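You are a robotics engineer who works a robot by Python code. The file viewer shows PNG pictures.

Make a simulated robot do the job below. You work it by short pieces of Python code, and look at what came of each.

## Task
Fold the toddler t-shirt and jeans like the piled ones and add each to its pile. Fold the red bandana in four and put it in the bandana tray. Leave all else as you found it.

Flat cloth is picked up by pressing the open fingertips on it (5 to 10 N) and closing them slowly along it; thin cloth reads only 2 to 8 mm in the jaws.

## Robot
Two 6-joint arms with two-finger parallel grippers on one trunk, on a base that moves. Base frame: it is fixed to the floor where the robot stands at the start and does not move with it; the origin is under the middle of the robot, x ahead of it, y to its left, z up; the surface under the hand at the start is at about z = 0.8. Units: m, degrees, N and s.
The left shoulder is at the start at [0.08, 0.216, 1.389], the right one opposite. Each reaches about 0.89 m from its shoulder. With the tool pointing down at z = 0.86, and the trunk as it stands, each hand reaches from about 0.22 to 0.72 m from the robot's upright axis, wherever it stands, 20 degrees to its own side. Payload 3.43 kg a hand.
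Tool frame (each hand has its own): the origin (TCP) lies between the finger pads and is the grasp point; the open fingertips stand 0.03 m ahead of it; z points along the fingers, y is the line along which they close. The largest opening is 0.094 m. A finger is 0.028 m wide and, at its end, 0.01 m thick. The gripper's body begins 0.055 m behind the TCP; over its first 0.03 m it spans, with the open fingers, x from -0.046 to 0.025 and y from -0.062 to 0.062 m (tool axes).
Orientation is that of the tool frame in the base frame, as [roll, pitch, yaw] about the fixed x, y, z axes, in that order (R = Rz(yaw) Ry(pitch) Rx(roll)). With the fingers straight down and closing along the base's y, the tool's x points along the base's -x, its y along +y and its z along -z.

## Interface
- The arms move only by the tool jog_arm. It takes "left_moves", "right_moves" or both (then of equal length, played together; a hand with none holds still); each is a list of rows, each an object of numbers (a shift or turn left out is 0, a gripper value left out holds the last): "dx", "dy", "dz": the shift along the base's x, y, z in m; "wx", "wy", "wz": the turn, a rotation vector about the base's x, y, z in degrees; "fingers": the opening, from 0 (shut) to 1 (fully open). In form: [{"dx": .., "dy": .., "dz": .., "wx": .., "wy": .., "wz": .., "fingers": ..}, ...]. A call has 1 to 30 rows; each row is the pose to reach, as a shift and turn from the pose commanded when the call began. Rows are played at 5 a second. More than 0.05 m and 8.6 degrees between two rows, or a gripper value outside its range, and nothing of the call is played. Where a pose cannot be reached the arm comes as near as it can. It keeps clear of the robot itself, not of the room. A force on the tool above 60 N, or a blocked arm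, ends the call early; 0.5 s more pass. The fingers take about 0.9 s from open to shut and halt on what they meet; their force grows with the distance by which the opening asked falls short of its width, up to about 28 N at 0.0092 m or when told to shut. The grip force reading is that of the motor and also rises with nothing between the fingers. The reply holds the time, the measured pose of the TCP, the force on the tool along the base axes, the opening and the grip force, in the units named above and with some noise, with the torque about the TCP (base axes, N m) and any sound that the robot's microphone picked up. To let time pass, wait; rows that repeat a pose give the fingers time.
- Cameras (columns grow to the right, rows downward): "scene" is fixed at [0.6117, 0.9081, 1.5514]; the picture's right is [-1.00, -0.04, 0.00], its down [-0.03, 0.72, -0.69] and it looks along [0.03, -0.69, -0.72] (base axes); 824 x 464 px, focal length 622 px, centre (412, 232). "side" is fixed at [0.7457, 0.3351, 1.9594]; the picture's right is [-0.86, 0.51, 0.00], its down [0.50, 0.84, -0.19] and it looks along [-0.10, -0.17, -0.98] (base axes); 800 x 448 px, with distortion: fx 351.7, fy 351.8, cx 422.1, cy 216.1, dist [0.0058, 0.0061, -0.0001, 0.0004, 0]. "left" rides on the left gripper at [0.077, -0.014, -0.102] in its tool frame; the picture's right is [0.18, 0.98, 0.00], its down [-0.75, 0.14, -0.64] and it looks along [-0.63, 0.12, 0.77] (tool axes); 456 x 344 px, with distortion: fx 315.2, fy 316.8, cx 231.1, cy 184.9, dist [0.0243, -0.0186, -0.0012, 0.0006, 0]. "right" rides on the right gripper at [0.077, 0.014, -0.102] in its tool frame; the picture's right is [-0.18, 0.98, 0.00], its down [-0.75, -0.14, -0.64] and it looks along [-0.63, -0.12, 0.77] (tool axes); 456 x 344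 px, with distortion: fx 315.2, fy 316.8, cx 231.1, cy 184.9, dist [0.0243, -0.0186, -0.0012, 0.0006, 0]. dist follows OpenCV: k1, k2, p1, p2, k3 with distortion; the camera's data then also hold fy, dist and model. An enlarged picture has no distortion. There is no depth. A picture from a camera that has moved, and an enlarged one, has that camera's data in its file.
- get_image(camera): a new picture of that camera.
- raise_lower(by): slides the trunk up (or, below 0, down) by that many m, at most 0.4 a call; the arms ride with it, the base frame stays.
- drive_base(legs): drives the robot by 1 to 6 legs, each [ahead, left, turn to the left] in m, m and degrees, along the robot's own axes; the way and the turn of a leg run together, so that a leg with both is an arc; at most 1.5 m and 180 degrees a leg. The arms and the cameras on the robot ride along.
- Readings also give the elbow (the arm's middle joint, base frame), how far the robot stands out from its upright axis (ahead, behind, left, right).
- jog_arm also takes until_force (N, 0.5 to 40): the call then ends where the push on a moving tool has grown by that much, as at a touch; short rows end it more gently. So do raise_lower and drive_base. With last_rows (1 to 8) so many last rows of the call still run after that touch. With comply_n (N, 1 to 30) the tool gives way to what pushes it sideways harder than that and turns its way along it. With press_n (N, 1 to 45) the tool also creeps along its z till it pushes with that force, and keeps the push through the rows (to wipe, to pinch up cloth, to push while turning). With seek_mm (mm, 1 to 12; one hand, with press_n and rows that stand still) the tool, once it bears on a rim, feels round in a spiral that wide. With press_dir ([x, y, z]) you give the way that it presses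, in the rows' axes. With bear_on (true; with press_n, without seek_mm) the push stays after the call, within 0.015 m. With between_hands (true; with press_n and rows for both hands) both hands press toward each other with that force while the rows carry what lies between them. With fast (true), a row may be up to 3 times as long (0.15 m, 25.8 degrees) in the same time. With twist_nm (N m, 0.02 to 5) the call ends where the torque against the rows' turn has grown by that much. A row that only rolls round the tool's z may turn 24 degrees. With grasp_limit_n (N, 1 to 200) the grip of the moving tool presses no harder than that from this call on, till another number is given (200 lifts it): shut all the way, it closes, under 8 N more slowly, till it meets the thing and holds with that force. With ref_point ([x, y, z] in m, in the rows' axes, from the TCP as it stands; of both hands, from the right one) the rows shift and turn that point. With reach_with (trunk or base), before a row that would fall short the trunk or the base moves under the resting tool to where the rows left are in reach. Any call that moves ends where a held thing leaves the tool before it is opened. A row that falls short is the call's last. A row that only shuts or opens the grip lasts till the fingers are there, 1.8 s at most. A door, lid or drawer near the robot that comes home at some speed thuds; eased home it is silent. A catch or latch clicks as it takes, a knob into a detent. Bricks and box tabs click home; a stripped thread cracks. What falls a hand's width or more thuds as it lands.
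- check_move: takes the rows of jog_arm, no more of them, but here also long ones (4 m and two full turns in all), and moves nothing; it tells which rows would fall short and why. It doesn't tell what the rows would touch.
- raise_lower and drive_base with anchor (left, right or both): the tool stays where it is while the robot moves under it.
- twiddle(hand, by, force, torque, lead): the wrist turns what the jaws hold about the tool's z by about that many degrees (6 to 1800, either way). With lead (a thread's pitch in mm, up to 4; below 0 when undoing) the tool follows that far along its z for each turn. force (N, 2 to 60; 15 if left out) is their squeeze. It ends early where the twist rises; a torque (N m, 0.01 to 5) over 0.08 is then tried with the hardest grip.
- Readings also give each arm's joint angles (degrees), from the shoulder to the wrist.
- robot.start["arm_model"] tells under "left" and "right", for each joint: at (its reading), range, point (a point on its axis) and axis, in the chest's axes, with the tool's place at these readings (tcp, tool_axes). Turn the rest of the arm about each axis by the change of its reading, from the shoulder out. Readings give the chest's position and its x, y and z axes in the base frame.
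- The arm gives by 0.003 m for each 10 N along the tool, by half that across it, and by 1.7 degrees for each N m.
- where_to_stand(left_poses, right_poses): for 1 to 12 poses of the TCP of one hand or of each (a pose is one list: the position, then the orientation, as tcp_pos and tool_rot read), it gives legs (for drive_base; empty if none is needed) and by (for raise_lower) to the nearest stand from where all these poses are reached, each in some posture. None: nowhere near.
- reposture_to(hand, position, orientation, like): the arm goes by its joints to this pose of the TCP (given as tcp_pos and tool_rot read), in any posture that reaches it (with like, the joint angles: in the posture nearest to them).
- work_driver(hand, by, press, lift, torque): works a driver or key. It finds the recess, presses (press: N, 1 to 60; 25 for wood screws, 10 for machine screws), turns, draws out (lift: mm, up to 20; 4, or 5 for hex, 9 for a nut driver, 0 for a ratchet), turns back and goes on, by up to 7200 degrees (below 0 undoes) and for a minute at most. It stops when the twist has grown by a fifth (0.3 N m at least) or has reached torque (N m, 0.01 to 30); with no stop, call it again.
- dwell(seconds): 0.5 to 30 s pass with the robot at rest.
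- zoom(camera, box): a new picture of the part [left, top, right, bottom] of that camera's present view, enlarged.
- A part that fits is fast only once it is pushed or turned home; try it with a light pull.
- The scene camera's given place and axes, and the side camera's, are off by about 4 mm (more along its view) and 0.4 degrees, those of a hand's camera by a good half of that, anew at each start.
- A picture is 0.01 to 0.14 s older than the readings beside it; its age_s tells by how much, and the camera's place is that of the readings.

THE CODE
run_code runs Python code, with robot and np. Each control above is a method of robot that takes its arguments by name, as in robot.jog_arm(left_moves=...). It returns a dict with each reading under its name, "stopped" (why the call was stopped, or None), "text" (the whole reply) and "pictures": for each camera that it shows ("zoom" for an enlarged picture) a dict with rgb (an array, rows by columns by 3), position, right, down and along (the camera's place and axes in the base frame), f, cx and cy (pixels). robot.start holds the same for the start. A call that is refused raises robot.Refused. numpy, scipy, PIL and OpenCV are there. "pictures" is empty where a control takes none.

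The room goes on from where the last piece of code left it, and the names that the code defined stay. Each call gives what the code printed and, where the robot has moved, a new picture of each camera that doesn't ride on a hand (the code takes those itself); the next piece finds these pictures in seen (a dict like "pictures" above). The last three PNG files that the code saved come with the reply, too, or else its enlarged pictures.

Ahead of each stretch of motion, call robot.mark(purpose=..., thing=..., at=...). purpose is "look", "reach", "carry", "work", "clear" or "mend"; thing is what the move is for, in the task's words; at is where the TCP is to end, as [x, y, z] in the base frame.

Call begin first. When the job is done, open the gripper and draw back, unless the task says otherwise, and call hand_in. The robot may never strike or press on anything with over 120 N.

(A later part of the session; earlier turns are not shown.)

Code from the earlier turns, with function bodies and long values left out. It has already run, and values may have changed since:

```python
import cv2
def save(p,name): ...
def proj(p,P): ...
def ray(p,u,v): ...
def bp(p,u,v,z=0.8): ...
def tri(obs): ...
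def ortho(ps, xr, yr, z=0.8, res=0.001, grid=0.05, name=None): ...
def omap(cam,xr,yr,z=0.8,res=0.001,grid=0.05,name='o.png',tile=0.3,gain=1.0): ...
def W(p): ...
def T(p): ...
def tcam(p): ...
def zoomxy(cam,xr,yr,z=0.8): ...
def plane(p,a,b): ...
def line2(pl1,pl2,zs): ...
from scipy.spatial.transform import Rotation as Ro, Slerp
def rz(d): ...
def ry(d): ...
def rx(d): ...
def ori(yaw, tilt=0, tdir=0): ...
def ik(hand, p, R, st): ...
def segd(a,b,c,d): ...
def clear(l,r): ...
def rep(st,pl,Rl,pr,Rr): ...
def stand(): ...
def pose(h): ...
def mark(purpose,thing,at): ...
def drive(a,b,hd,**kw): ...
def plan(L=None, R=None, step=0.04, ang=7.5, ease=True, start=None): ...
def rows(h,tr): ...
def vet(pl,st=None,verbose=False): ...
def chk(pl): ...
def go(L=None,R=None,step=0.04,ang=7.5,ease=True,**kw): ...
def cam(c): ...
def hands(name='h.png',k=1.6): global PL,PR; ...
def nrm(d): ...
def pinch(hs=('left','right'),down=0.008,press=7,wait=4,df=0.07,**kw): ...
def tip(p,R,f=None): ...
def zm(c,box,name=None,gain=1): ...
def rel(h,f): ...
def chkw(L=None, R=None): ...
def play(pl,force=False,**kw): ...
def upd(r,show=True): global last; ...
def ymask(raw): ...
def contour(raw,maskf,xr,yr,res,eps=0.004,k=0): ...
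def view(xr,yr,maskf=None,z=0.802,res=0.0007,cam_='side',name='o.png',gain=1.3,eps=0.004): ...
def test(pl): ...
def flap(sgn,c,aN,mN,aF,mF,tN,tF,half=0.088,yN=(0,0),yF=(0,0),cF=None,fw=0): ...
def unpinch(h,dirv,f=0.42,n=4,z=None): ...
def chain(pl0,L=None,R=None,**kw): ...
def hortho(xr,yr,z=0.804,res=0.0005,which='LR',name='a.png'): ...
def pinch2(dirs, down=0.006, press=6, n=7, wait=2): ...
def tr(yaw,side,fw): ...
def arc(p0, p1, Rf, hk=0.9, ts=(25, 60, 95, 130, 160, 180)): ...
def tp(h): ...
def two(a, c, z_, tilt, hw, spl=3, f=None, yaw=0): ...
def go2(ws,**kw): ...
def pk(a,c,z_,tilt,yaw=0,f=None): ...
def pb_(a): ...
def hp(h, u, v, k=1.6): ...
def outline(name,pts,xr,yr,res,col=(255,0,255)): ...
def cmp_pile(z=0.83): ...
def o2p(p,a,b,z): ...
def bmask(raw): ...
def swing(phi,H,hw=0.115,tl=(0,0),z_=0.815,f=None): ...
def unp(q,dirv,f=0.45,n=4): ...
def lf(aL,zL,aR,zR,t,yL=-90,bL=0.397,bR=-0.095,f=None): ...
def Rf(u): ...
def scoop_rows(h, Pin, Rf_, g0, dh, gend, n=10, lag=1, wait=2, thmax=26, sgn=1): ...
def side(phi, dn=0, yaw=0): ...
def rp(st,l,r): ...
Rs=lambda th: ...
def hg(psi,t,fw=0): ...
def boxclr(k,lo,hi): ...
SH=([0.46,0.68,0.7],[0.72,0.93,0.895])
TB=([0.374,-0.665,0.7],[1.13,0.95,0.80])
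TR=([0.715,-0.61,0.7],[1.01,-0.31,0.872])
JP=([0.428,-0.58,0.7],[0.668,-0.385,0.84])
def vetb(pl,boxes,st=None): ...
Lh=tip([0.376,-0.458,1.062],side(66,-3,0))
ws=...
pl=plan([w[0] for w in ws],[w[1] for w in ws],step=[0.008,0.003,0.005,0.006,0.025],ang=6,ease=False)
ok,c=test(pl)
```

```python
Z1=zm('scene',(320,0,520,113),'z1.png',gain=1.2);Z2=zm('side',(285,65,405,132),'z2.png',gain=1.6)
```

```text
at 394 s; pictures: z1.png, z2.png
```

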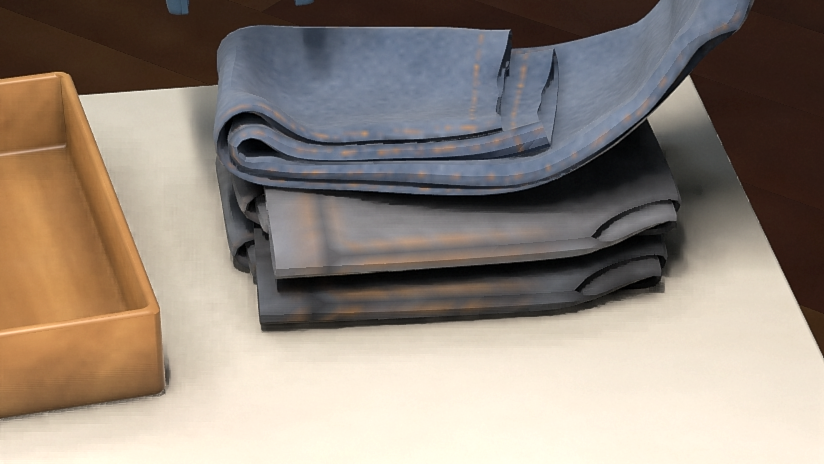

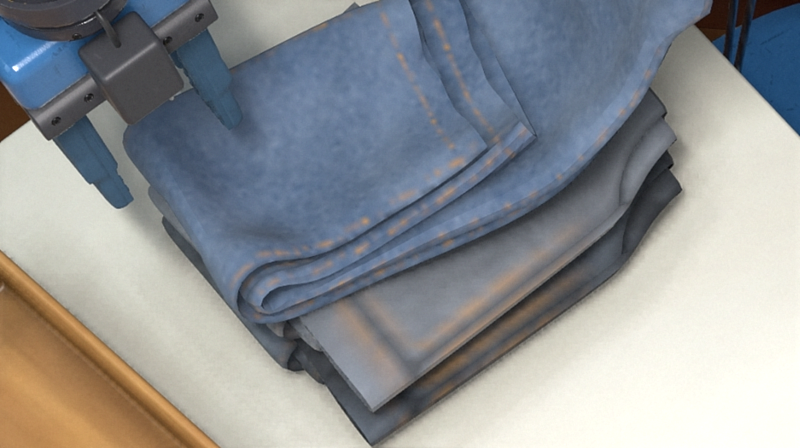

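```python
print('pile corner',tri([(Z1,273,270),(Z2,373,406),hp('R',1040,220)]))
print('teardrop top',tri([(Z1,245,108),(Z2,250,268),hp('R',1065,249)]))
ze=0.905
Lw=[tip([0.40,-0.457,1.058],side(80,-3,1)),tip([0.47,-0.455,1.04],side(108,0,4)),tip([0.545,-0.452,0.995],side(136,5,7)),tip([0.595,-0.45,0.945],side(158,9,9)),tip([0.615,-0.449,ze+0.01],side(168,11,9))]
Rw=[tip([0.645,-0.60,0.95],hg(82,-10),0.5),tip([0.61,-0.74,0.965],hg(72,-18),0.5),tip([0.60,-0.77,0.965],hg(70,-19),0.5),tip([0.60,-0.77,0.965],hg(70,-19),0.5),tip([0.60,-0.77,0.965],hg(70,-19),0.5)]
pl=plan(Lw,Rw,step=[0.04,0.04,0.028,0.022,0.018],ang=6.5);vet(pl);vetb(pl,dict(tray=TR,pile=JP));ok,c=test(pl);print(c)
```

```text
pile corner (array([ 0.65181433, -0.3866073 ,  0.83787493]), [np.float64(0.00524237364209607), np.float64(0.004102039908537691), np.float64(0.0033286144923661528)])
teardrop top (array([ 0.65768525, -0.45647578,  0.8912214 ]), [np.float64(0.004365405621976453), np.float64(0.003520817628010602), np.float64(0.003604590460765626)])
rows 18 Dmax [0.574 0.523] margin [10.  1.] at [17  0] clr 0.107 at 0 elbow z 1.02
left [('tray', np.float64(0.071)), ('pile', np.float64(0.04))]
right [('tray', np.float64(0.073)), ('pile', np.float64(0.08))]
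every row is in reach
at 394 s; pictures: scene, side
```

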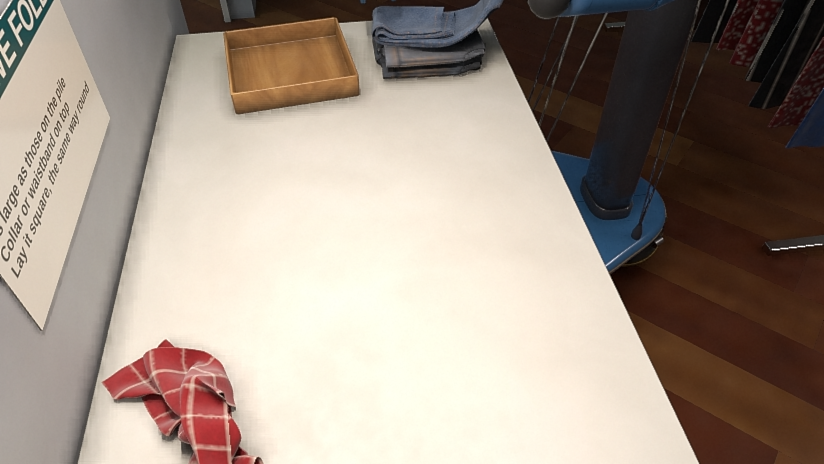

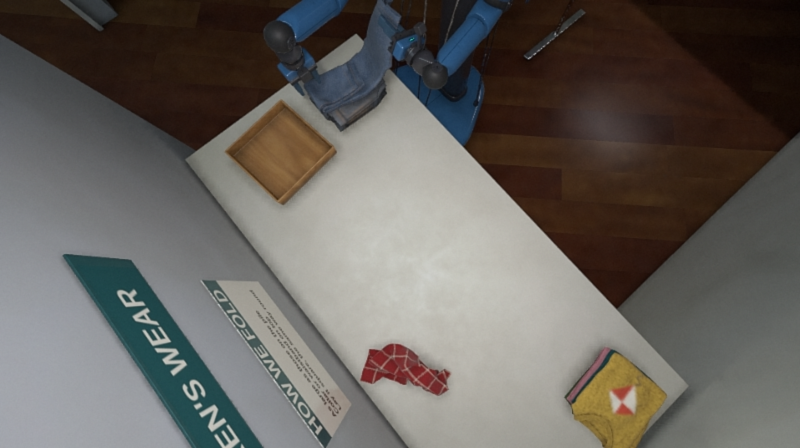

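```python
Lw=[tip([0.40,-0.457,1.058],side(80,-3,1)),tip([0.475,-0.455,1.048],side(108,0,4)),tip([0.553,-0.452,1.005],side(136,5,7)),tip([0.598,-0.45,0.95],side(158,9,9)),tip([0.612,-0.449,0.912],side(170,11,9))]
pl=plan(Lw,Rw,step=[0.04,0.04,0.028,0.022,0.018],ang=6.5)
mark('work','jeans (fold the waist third on the pile)',Lw[-1][0])
play(pl);hands()
Z1=zm('scene',(320,0,520,113),'z1.png',gain=1.2)
raw=view((0.36,0.76),(-0.68,-0.26),None,z=0.885,res=0.0006,cam_='side',gain=1.5)
```

```text
rows 18 Dmax [0.574 0.523] margin [8. 1.] at [17  0] clr 0.107 at 0 elbow z 1.02
t 398.2 stop: None | stand [ 0.121 -0.481  0.3    1.389]
   l [ 0.6068 -0.4199  0.9175] F [0.  1.2 0.7] gap 0.0104 gf 24.0
   r [ 0.591  -0.7659  0.993 ] F [2.5 1.4 0.4] gap 0.0472 gf 0.2
   ['stops so far: 1']
at 398 s; pictures: scene, side, h.png, z1.png, o.png
```

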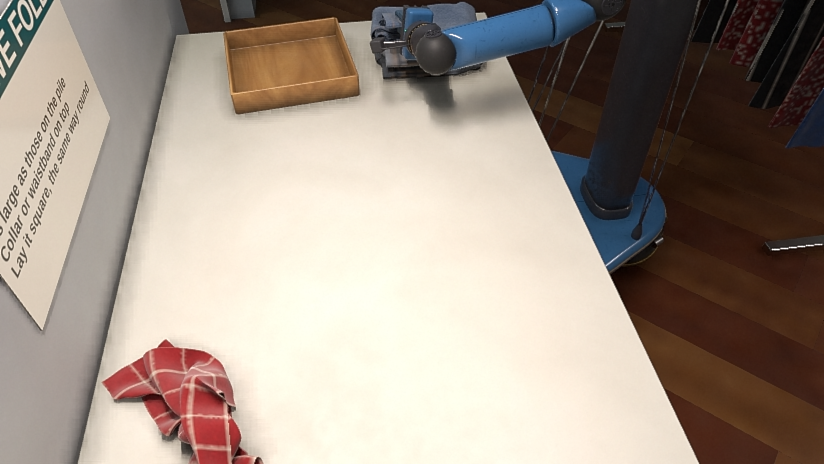

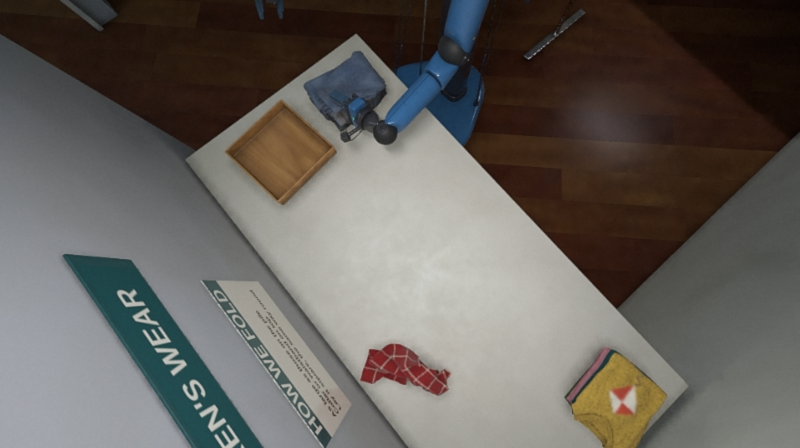

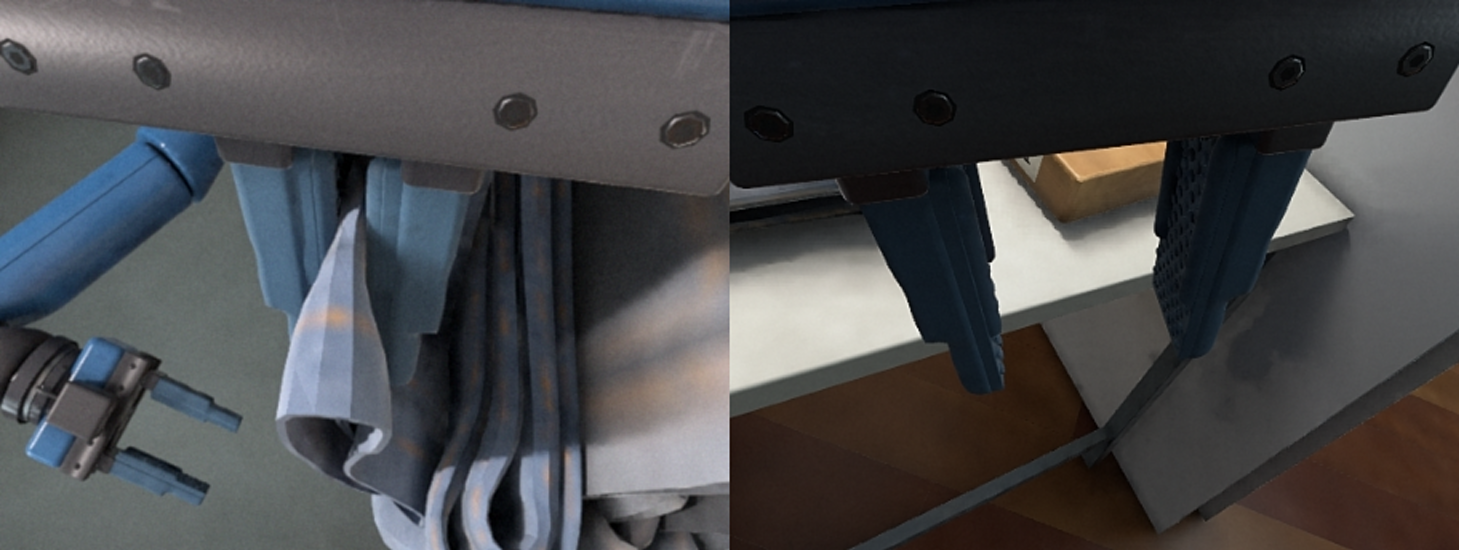

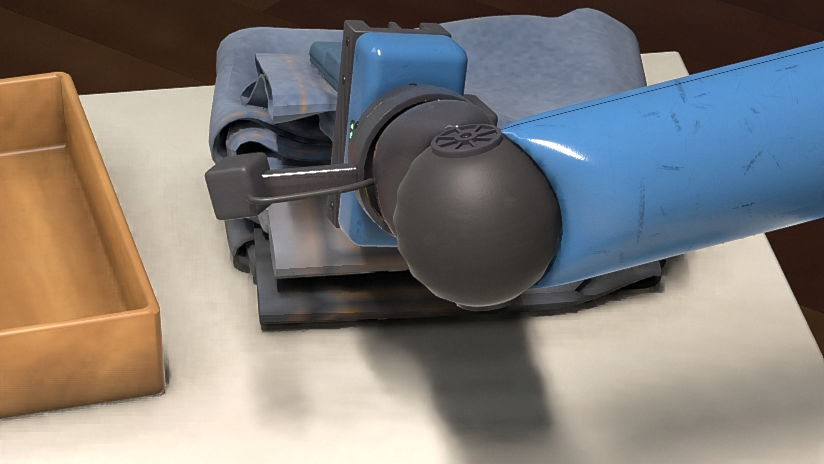

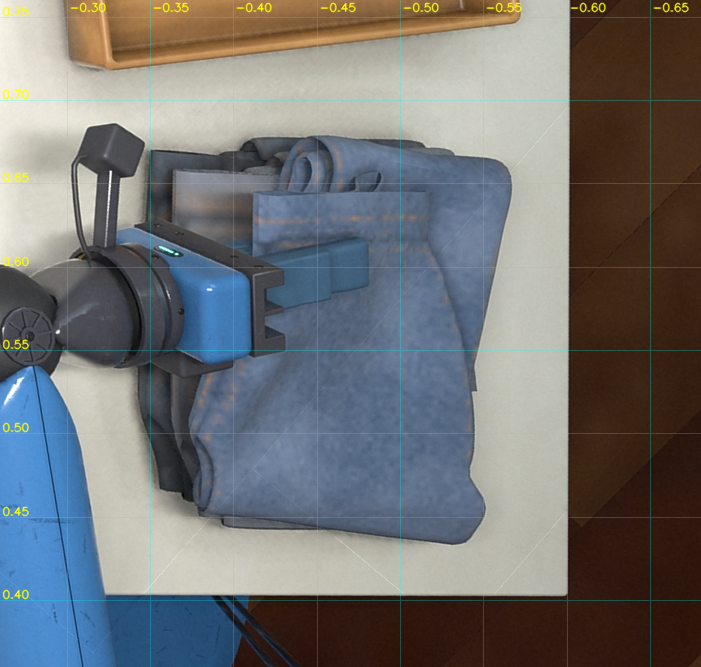

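```python
mark('clear','jeans waistband',[0.595,-0.30,0.945])
Lw=[tip([0.614,-0.450,0.907],side(174,12,9),0.16),tip([0.614,-0.450,0.907],side(176,13,9),0.40),tip([0.612,-0.44,0.906],side(176,15,9),0.44),
    tip([0.607,-0.405,0.905],side(176,18,8),0.46),tip([0.602,-0.365,0.908],side(175,20,7),0.46),tip([0.598,-0.33,0.93],side(165,24,6),0.46)]
pl=plan(L=Lw,step=[0.004,0.004,0.007,0.016,0.02,0.03],ang=2.5,ease=False);vet(pl);vetb(pl,dict(tray=TR,pile=JP,table=TB));ok,c=test(pl);print(c,[round(q[2],2) for q in pl['left']])
if ok:
    play(pl);hands()
    Z1=zm('scene',(320,0,520,113),'z1.png',gain=1.2)
    raw=view((0.36,0.76),(-0.68,-0.26),None,z=0.875,res=0.0006,cam_='side',gain=1.5)
```

```text
rows 13 Dmax [0.577 0.387] margin [0. 7.] at [4 0] clr 0.293 at 0 elbow z 1.03
left [('tray', np.float64(0.057)), ('pile', np.float64(0.034)), ('table', np.float64(0.059))]
every row is in reach [np.float64(0.09), np.float64(0.24), np.float64(0.41), np.float64(0.44), np.float64(0.45), np.float64(0.46), np.float64(0.46), np.float64(0.46), np.float64(0.46), np.float64(0.46), np.float64(0.46), np.float64(0.46), np.float64(0.46)]
rows 13 Dmax [0.577 0.387] margin [0. 7.] at [4 0] clr 0.293 at 0 elbow z 1.03
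t 401.3 stop: None | stand [ 0.121 -0.481  0.3    1.389]
   l [ 0.5947 -0.3032  0.9429] F [-0.7  1.8  0.4] gap 0.0441 gf 0.0
   r [ 0.5907 -0.7661  0.993 ] F [2.5 1.3 0.5] gap 0.0472 gf 0.0
   ['stops so far: 1']
at 401 s; pictures: scene, side, h.png, z1.png, o.png
```

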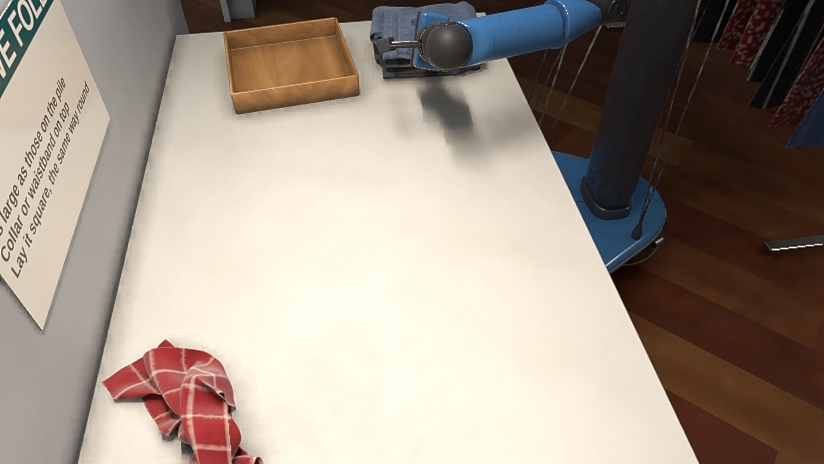

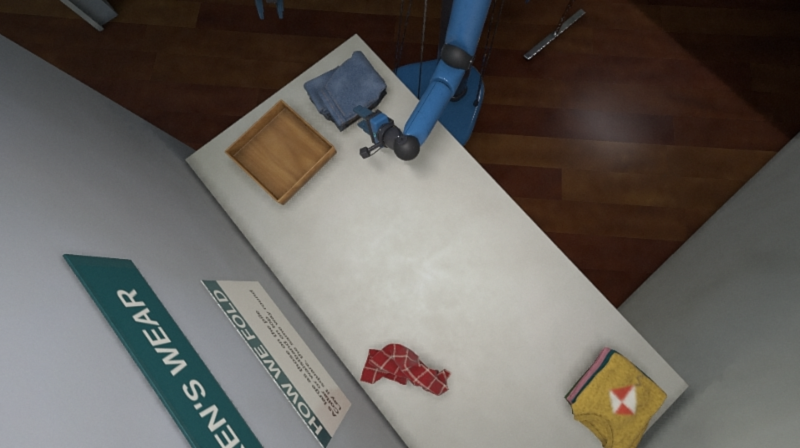

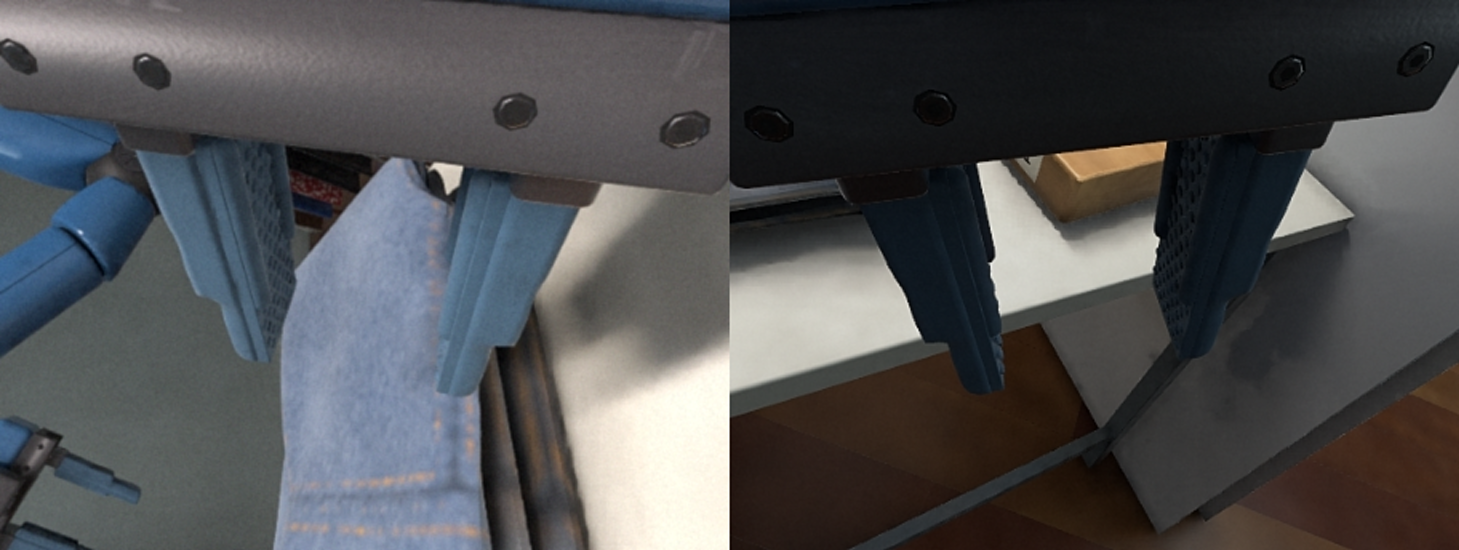

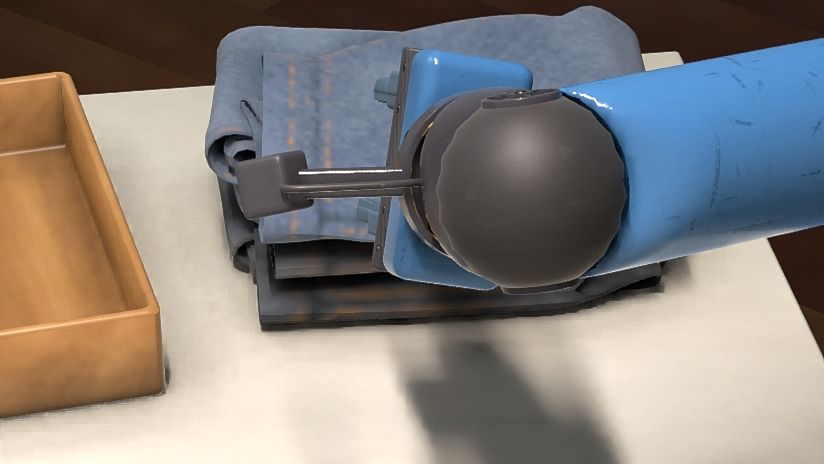

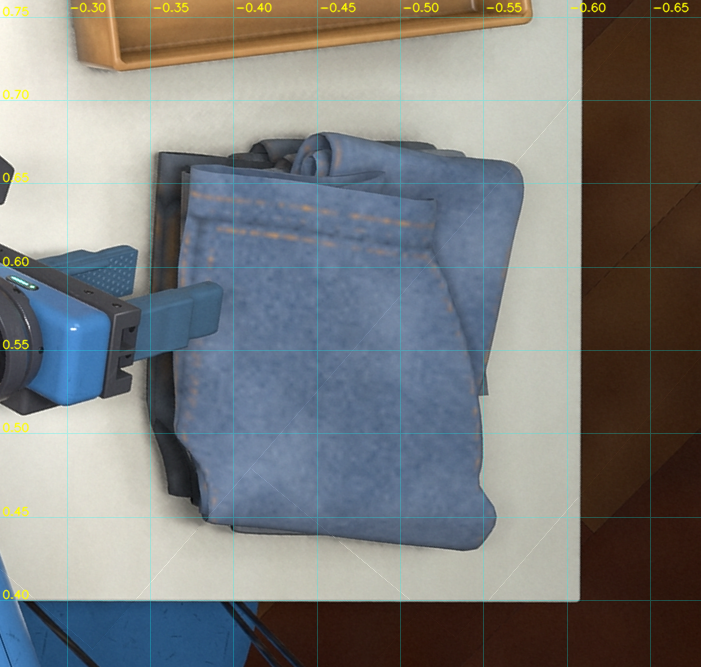

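```python
B1=zm('scene',(85,330,305,464),'z1.png',gain=1.0);B2=zm('side',(350,335,460,400),'z2.png',gain=1.5)
raw=view((0.86,1.16),(0.19,0.53),None,z=0.81,res=0.0004,cam_='side',gain=1.5)
```

```text
at 401 s; pictures: z1.png, z2.png, o.png
```

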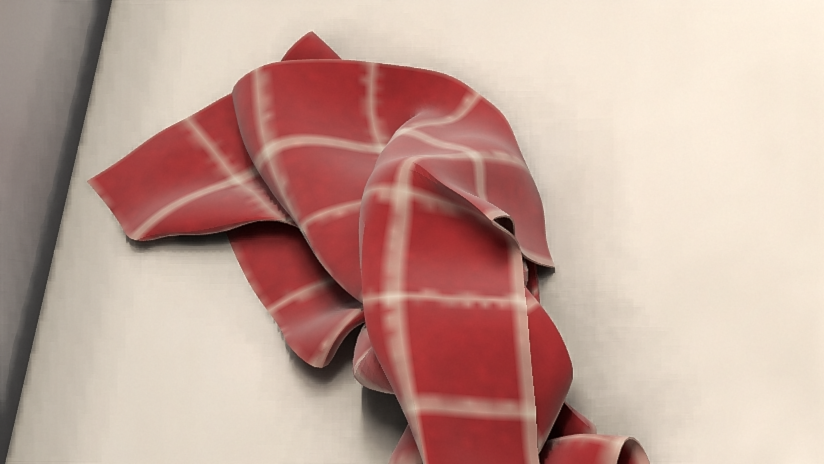

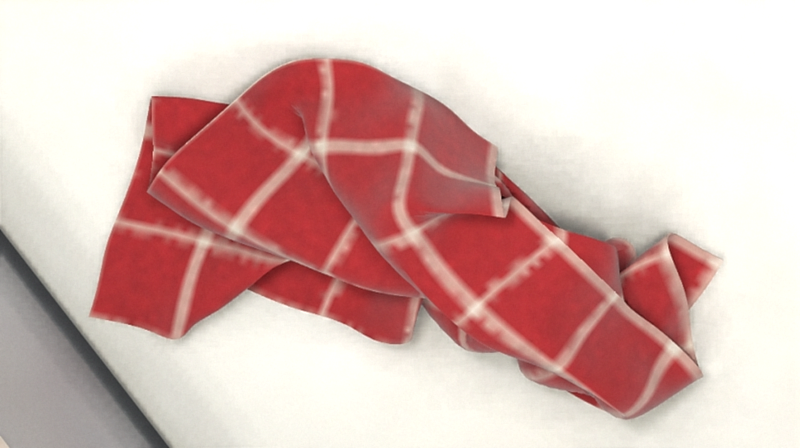

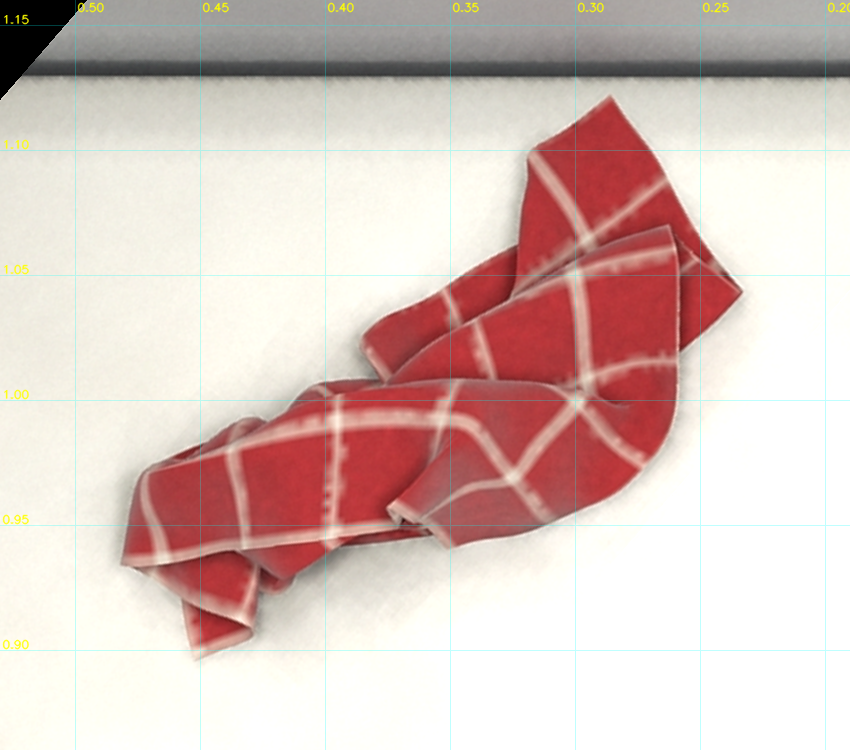

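```python
st=stand();stn=(0.20,0.37,0,1.289);sh=np.array([st[0]-stn[0],st[1]-stn[1],st[3]-stn[3]])
print(side(90,90).round(2),ori(90).round(2))
Lw=[tip([0.62,-0.32,0.97],ry(-10)@side(125,42,6),0.46),tip([0.69,-0.34,1.0],ry(-16)@side(75,66,3),0.44),tip(np.array([0.87,0.47,0.915])+sh,ry(-18)@side(20,90),0.42)]
Rw=[tip([0.66,-0.72,0.99],ry(-22)@ori(60),0.48),tip([0.73,-0.64,1.01],ry(-20)@ori(45),0.45),tip(np.array([0.885,0.28,0.92])+sh,ry(-18)@ori(25),0.42)]
pl=plan(Lw,Rw,step=0.04,ang=8.2);vet(pl);vetb(pl,dict(tray=TR,pile=([0.428,-0.58,0.7],[0.68,-0.38,0.91])));ok,c=test(pl);print(c)
print(np.degrees(Ro.from_matrix(Lw[-1][1]@pose('left')[1].T).magnitude()))
```

```text
[[-0. -1.  0.]
 [-1.  0. -0.]
 [ 0. -0. -1.]] [[-0. -1.  0.]
 [-1.  0.  0.]
 [ 0.  0. -1.]]
rows 23 Dmax [0.552 0.565] margin [6. 7.] at [10  1] clr 0.057 at 22 elbow z 1.03
left [('tray', np.float64(0.115)), ('pile', np.float64(0.046))]
right [('tray', np.float64(0.13)), ('pile', np.float64(0.113))]
every row is in reach
165.11128976548946
at 401 s; pictures: scene, side
```

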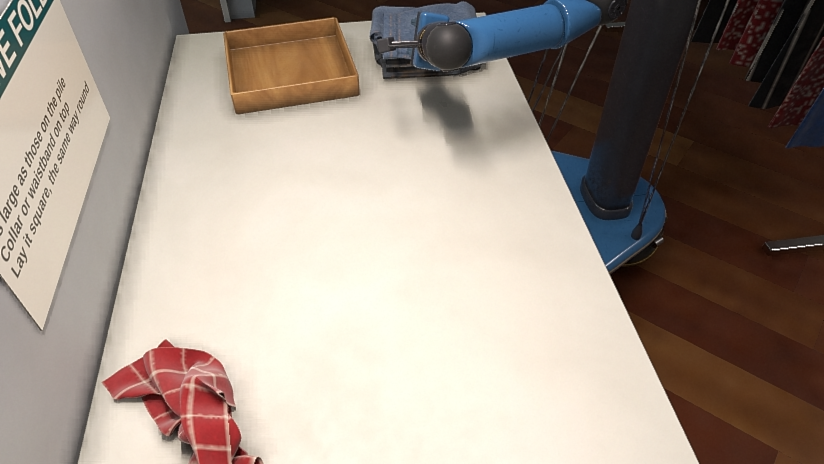

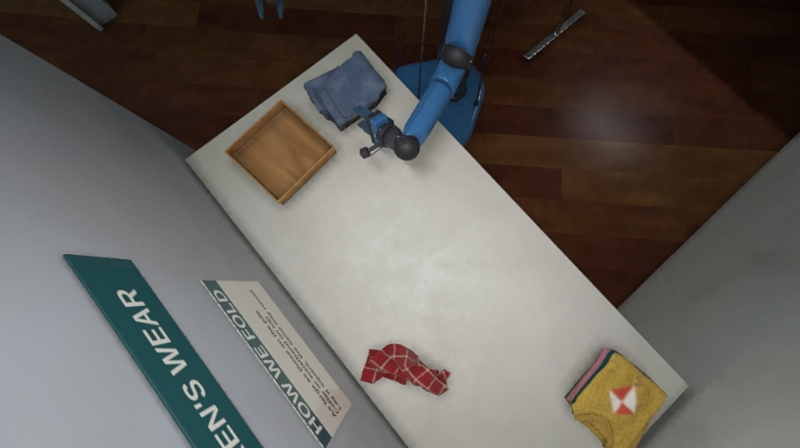

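```python
mark('reach','red bandana',[0.87,0.47,0.945])
play(pl)
drive(0.20,0.37,0)
r=upd(robot.raise_lower(by=-0.10))
hands()
Z1=zm('scene',(320,0,520,113),'z1.png',gain=1.2)
raw=view((0.38,0.74),(-0.66,-0.30),None,z=0.87,res=0.0006,cam_='side',gain=1.5)
```

```text
rows 23 Dmax [0.552 0.565] margin [6. 7.] at [10  1] clr 0.057 at 22 elbow z 1.03
t 406.4 stop: None | stand [ 0.121 -0.481  0.3    1.389]
   l [ 0.7824 -0.3811  1.0427] F [-0.7 -1.1  0.6] gap 0.0412 gf 0.0
   r [ 0.7973 -0.5704  1.0485] F [ 0.8 -1.5 -1. ] gap 0.0412 gf 0.1
   ['stops so far: 1']
t 410.8 stop: None | stand [0.199 0.368 0.3   1.389]
   l [0.8601 0.4651 1.0427] F [-0.7  1.2 -0.7] gap 0.0412 gf 0.0
   r [0.8744 0.2749 1.0486] F [ 1.5 -0.2 -0.4] gap 0.0412 gf 0.2
   ['stops so far: 1']
t 412.6 stop: None | stand [0.199 0.365 0.3   1.288]
   l [0.8597 0.463  0.9435] F [-0.6 -0.4  0.9] gap 0.0412 gf 0.1
   r [0.8745 0.2727 0.9495] F [ 1.8 -0.1  0.1] gap 0.0412 gf 0.0
   ['stops so far: 1']
at 413 s; pictures: scene, side, h.png, z1.png, o.png
```

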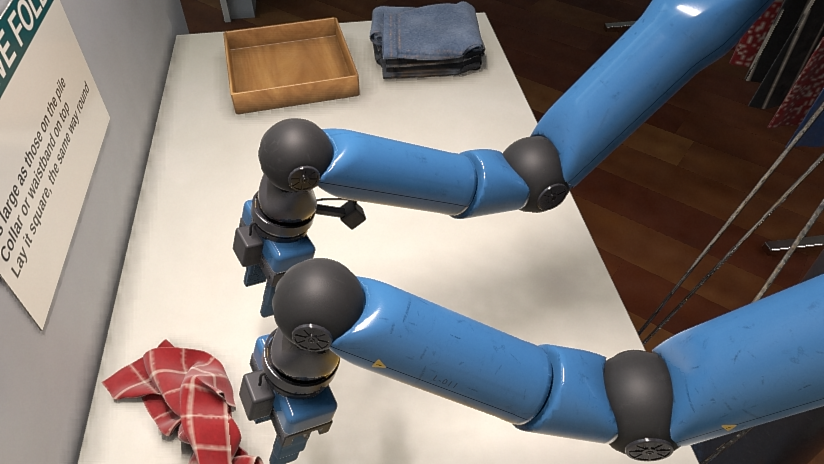

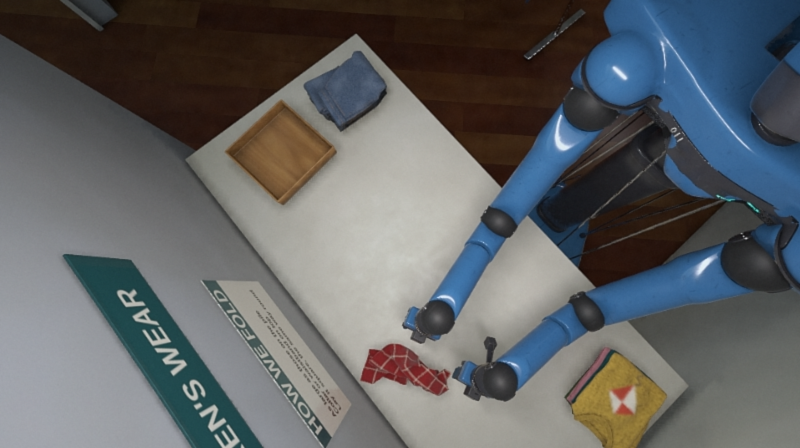

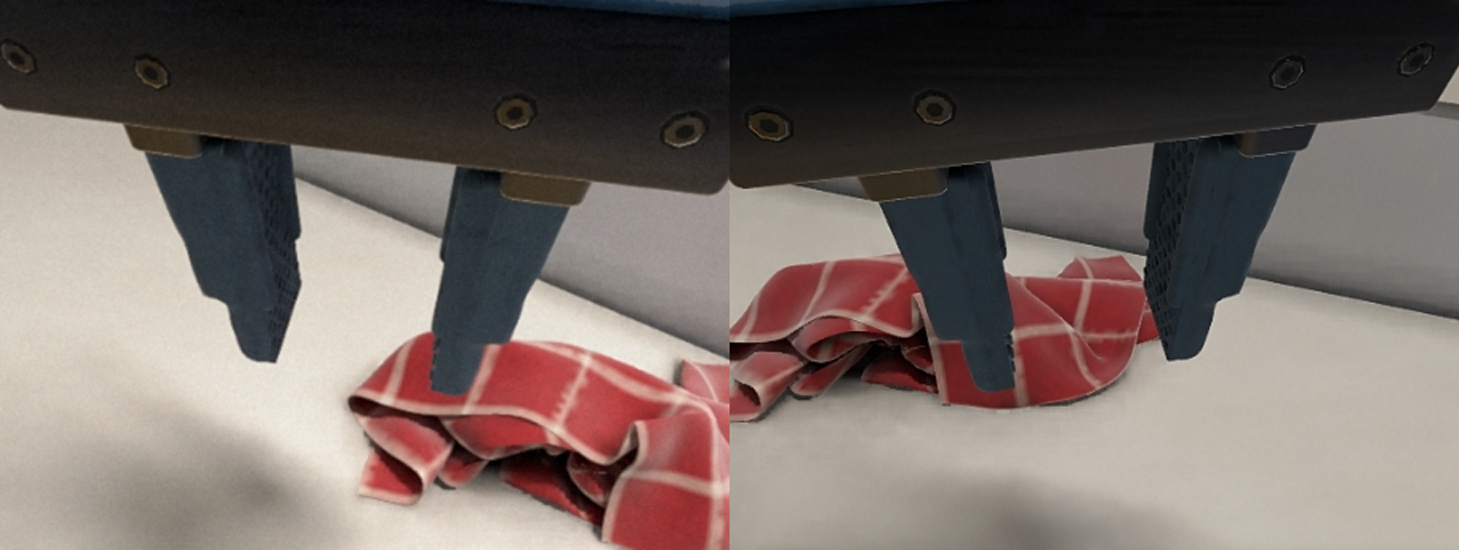

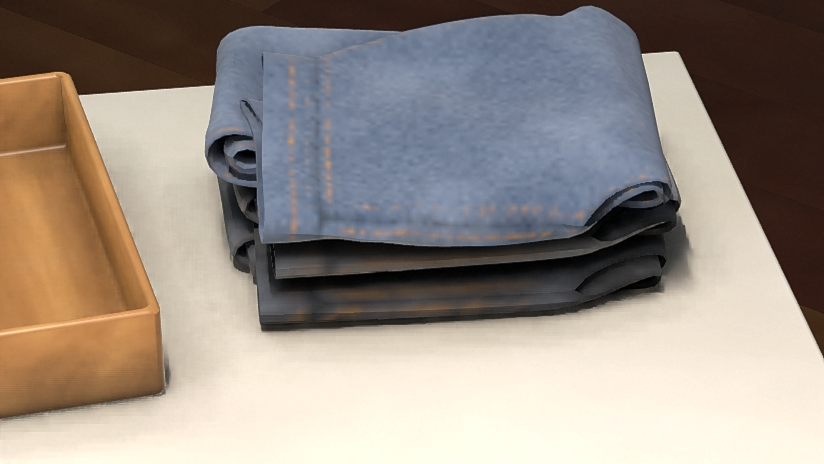

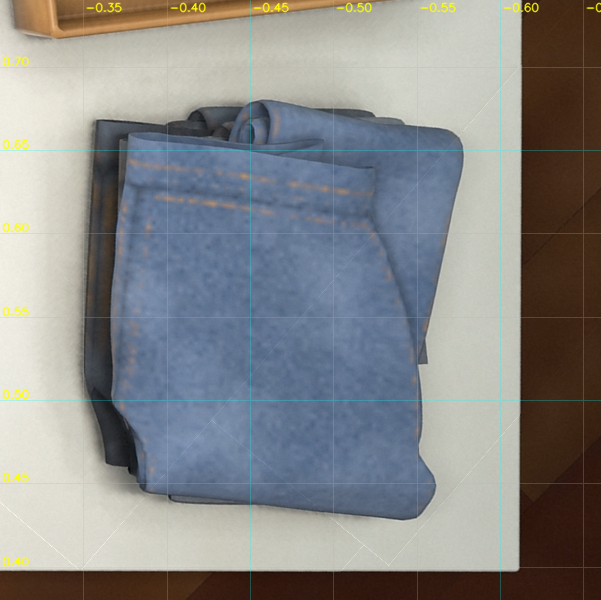

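```python
def zf(c,box,name,gain=1.3,k=2):
    # box in the flipped (upright) hand picture's pixels; saves it upright
    l,t,r,b=box;p=zm(c,(456-r,344-b,456-l,344-t))
    save(cv2.resize(np.clip(p['rgb'][::-1,::-1].astype(float)*gain,0,255).astype(np.uint8),None,fx=k,fy=k,interpolation=cv2.INTER_CUBIC),name);p['k']=k;return p
def zp(p,u,v): H,Wd=p['rgb'].shape[:2];return (p,Wd-u/p['k'],H-v/p['k'])
ZL=zf('left',(205,200,396,344),'z1.png');ZR=zf('right',(0,135,220,300),'z2.png',gain=1.6);ZL2=zf('left',(310,215,456,325),'z3.png')
```

```text
at 413 s; pictures: z1.png, z2.png, z3.png
```

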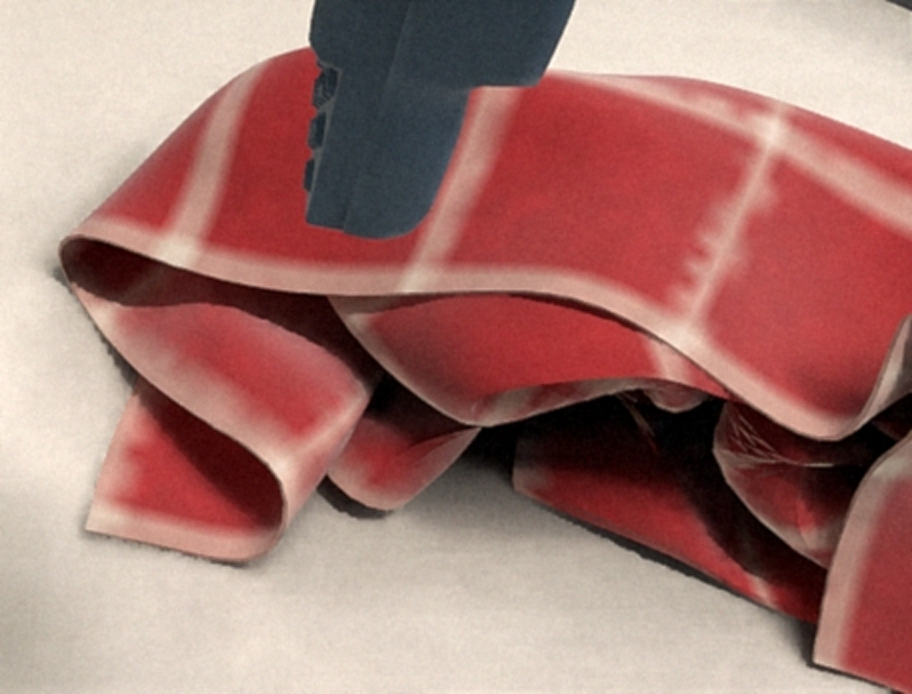

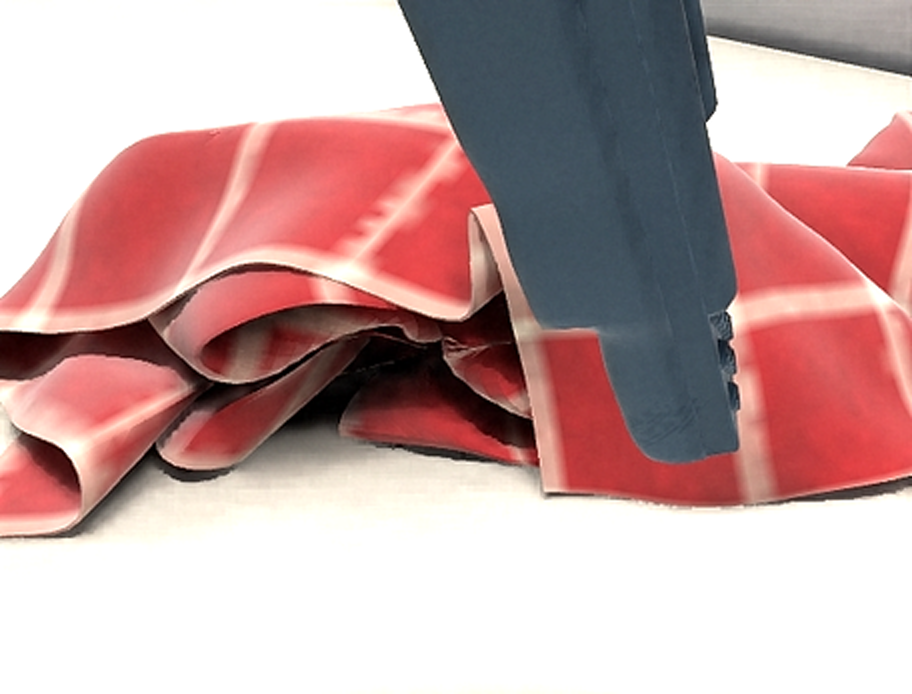

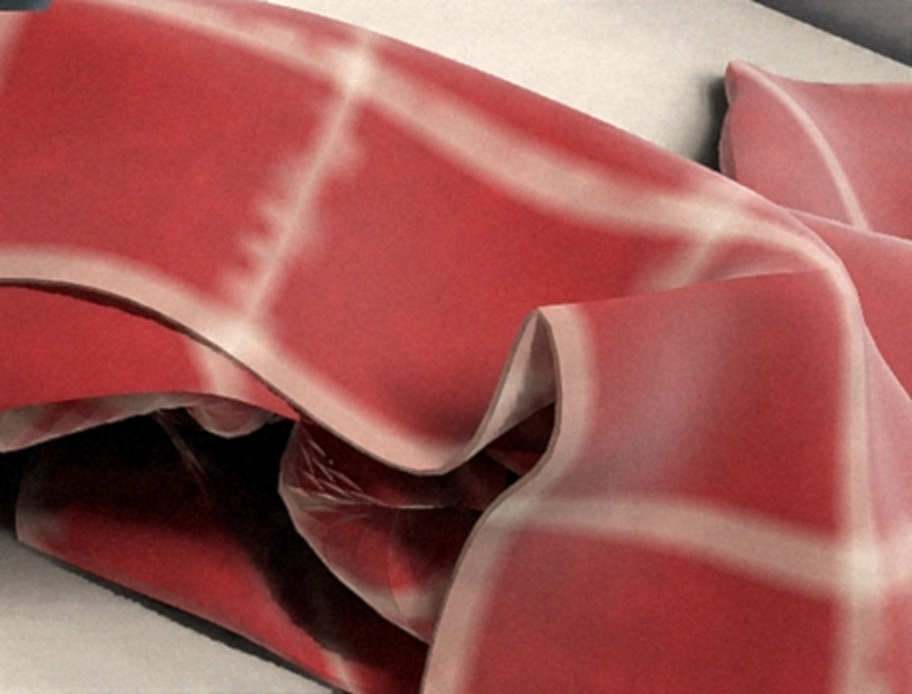

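```python
def t3(*o):
    X,e=tri(list(o));return X.round(4),np.round(e,4)
print('K1',t3(zp(ZL,815,665),zp(ZR,545,492)),t3(zp(ZL,815,665),zp(ZR,545,492),(B2,497,147),(B1,554,271)))
print('K1 line7',t3(zp(ZL,862,480),zp(ZR,518,335)),t3(zp(ZL,862,480),zp(ZR,518,335),(B2,500,187)))
print('pleat top',t3(zp(ZL2,541,308),zp(ZR,474,208)))
print('red edge',bp(*zp(ZR,760,503),0.802).round(4),bp(B2,418,93,0.802).round(4))
print('K0',t3(zp(ZL,88,530),(B2,723,259)),bp(*zp(ZL,88,530),0.802).round(4))
print('S bend',t3(zp(ZL,282,490),zp(ZR,78,470)),'S low',t3(zp(ZL,240,562),zp(ZR,55,533)))
print('line2',t3(zp(ZL,100,322),(B2,690,360)),'line3',t3(zp(ZL,170,262),(B2,672,345)),'line4',t3(zp(ZL,408,292),zp(ZR,188,295)),'line5',t3(zp(ZL,675,345),zp(ZR,340,275)))
hortho([(0.86,1.0),(0.88,1.02)],[(0.38,0.52),(0.28,0.42)],z=0.802,res=0.00025,which='LR')
```

```text
K1 (array([0.9338, 0.3553, 0.8099]), array([0.0004, 0.0004])) (array([0.9399, 0.3557, 0.8008]), array([0.0033, 0.0036, 0.0041, 0.0043]))
K1 line7 (array([0.9417, 0.3628, 0.842 ]), array([0.0005, 0.0005])) (array([0.9451, 0.362 , 0.8392]), array([0.001 , 0.0025, 0.0025]))
pleat top (array([0.943 , 0.3693, 0.8716]), array([0.0005, 0.0005]))
red edge [0.9501 0.3155 0.802 ] [0.9533 0.311  0.802 ]
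K0 (array([0.897 , 0.4562, 0.7978]), array([0.0016, 0.0016])) [0.895  0.4572 0.802 ]
S bend (array([0.9038, 0.4333, 0.822 ]), array([0.0009, 0.0009])) S low (array([0.8963, 0.4345, 0.8125]), array([0.0009, 0.0009]))
line2 (array([0.9366, 0.477 , 0.7923]), array([0.0005, 0.0005])) line3 (array([0.9357, 0.4644, 0.8167]), array([0.0024, 0.0024])) line4 (array([0.9331, 0.4291, 0.8409]), array([0., 0.])) line5 (array([0.934 , 0.3936, 0.8556]), array([0.0002, 0.0002]))
at 413 s; pictures: a.png
```

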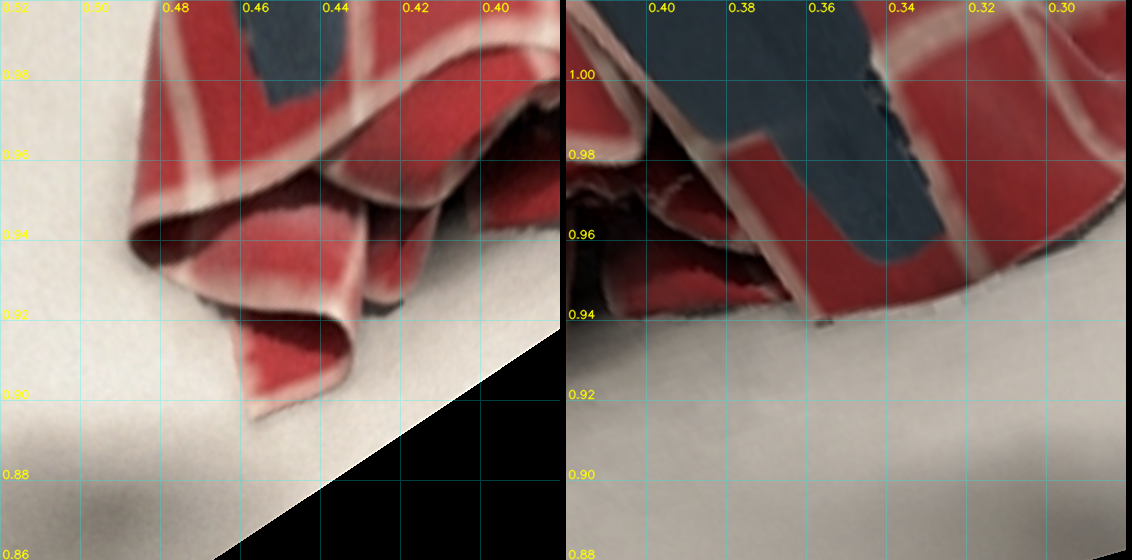

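```python
Rp=ry(-24)@ori(-35)
Lw=[tip([0.84,0.50,0.93],ry(-18)@side(45,72),0.55),tip([0.79,0.51,0.95],side(70,48,12),0.7)]
Rw=[tip([0.915,0.31,0.92],ry(-22)@ori(-5),0.4),tip([0.945,0.355,0.893],Rp,0.36)]
pl=plan(Lw,Rw,step=0.035,ang=7.5);vet(pl);vetb(pl,dict(shirt=SH,table=TB));ok,c=test(pl);print(c)
if ok:
    mark('reach','red bandana (top pleat)',[0.946,0.358,0.878])
    play(pl);hands()
    ZR=zf('right',(110,150,350,330),'z2.png',gain=1.5)
    print(t3(zp(ZL2,541,308),zp(ZL2,541,308))) if False else None
```

```text
rows 12 Dmax [0.548 0.632] margin [ 2. 15.] at [9 0] clr 0.061 at 0 elbow z 0.98
left [('shirt', np.float64(0.052)), ('table', np.float64(0.106))]
right [('shirt', np.float64(0.286)), ('table', np.float64(0.082))]
every row is in reach
rows 12 Dmax [0.548 0.632] margin [ 2. 15.] at [9 0] clr 0.061 at 0 elbow z 0.98
t 415.4 stop: None | stand [0.199 0.365 0.3   1.288]
   l [0.7865 0.5295 0.9722] F [ 0.1 -0.   0.4] gap 0.0662 gf 0.0
   r [0.9324 0.3558 0.9196] F [ 2.  -1.6  1. ] gap 0.0351 gf 0.0
   ['stops so far: 1']
at 415 s; pictures: scene, side, h.png, z2.png
```

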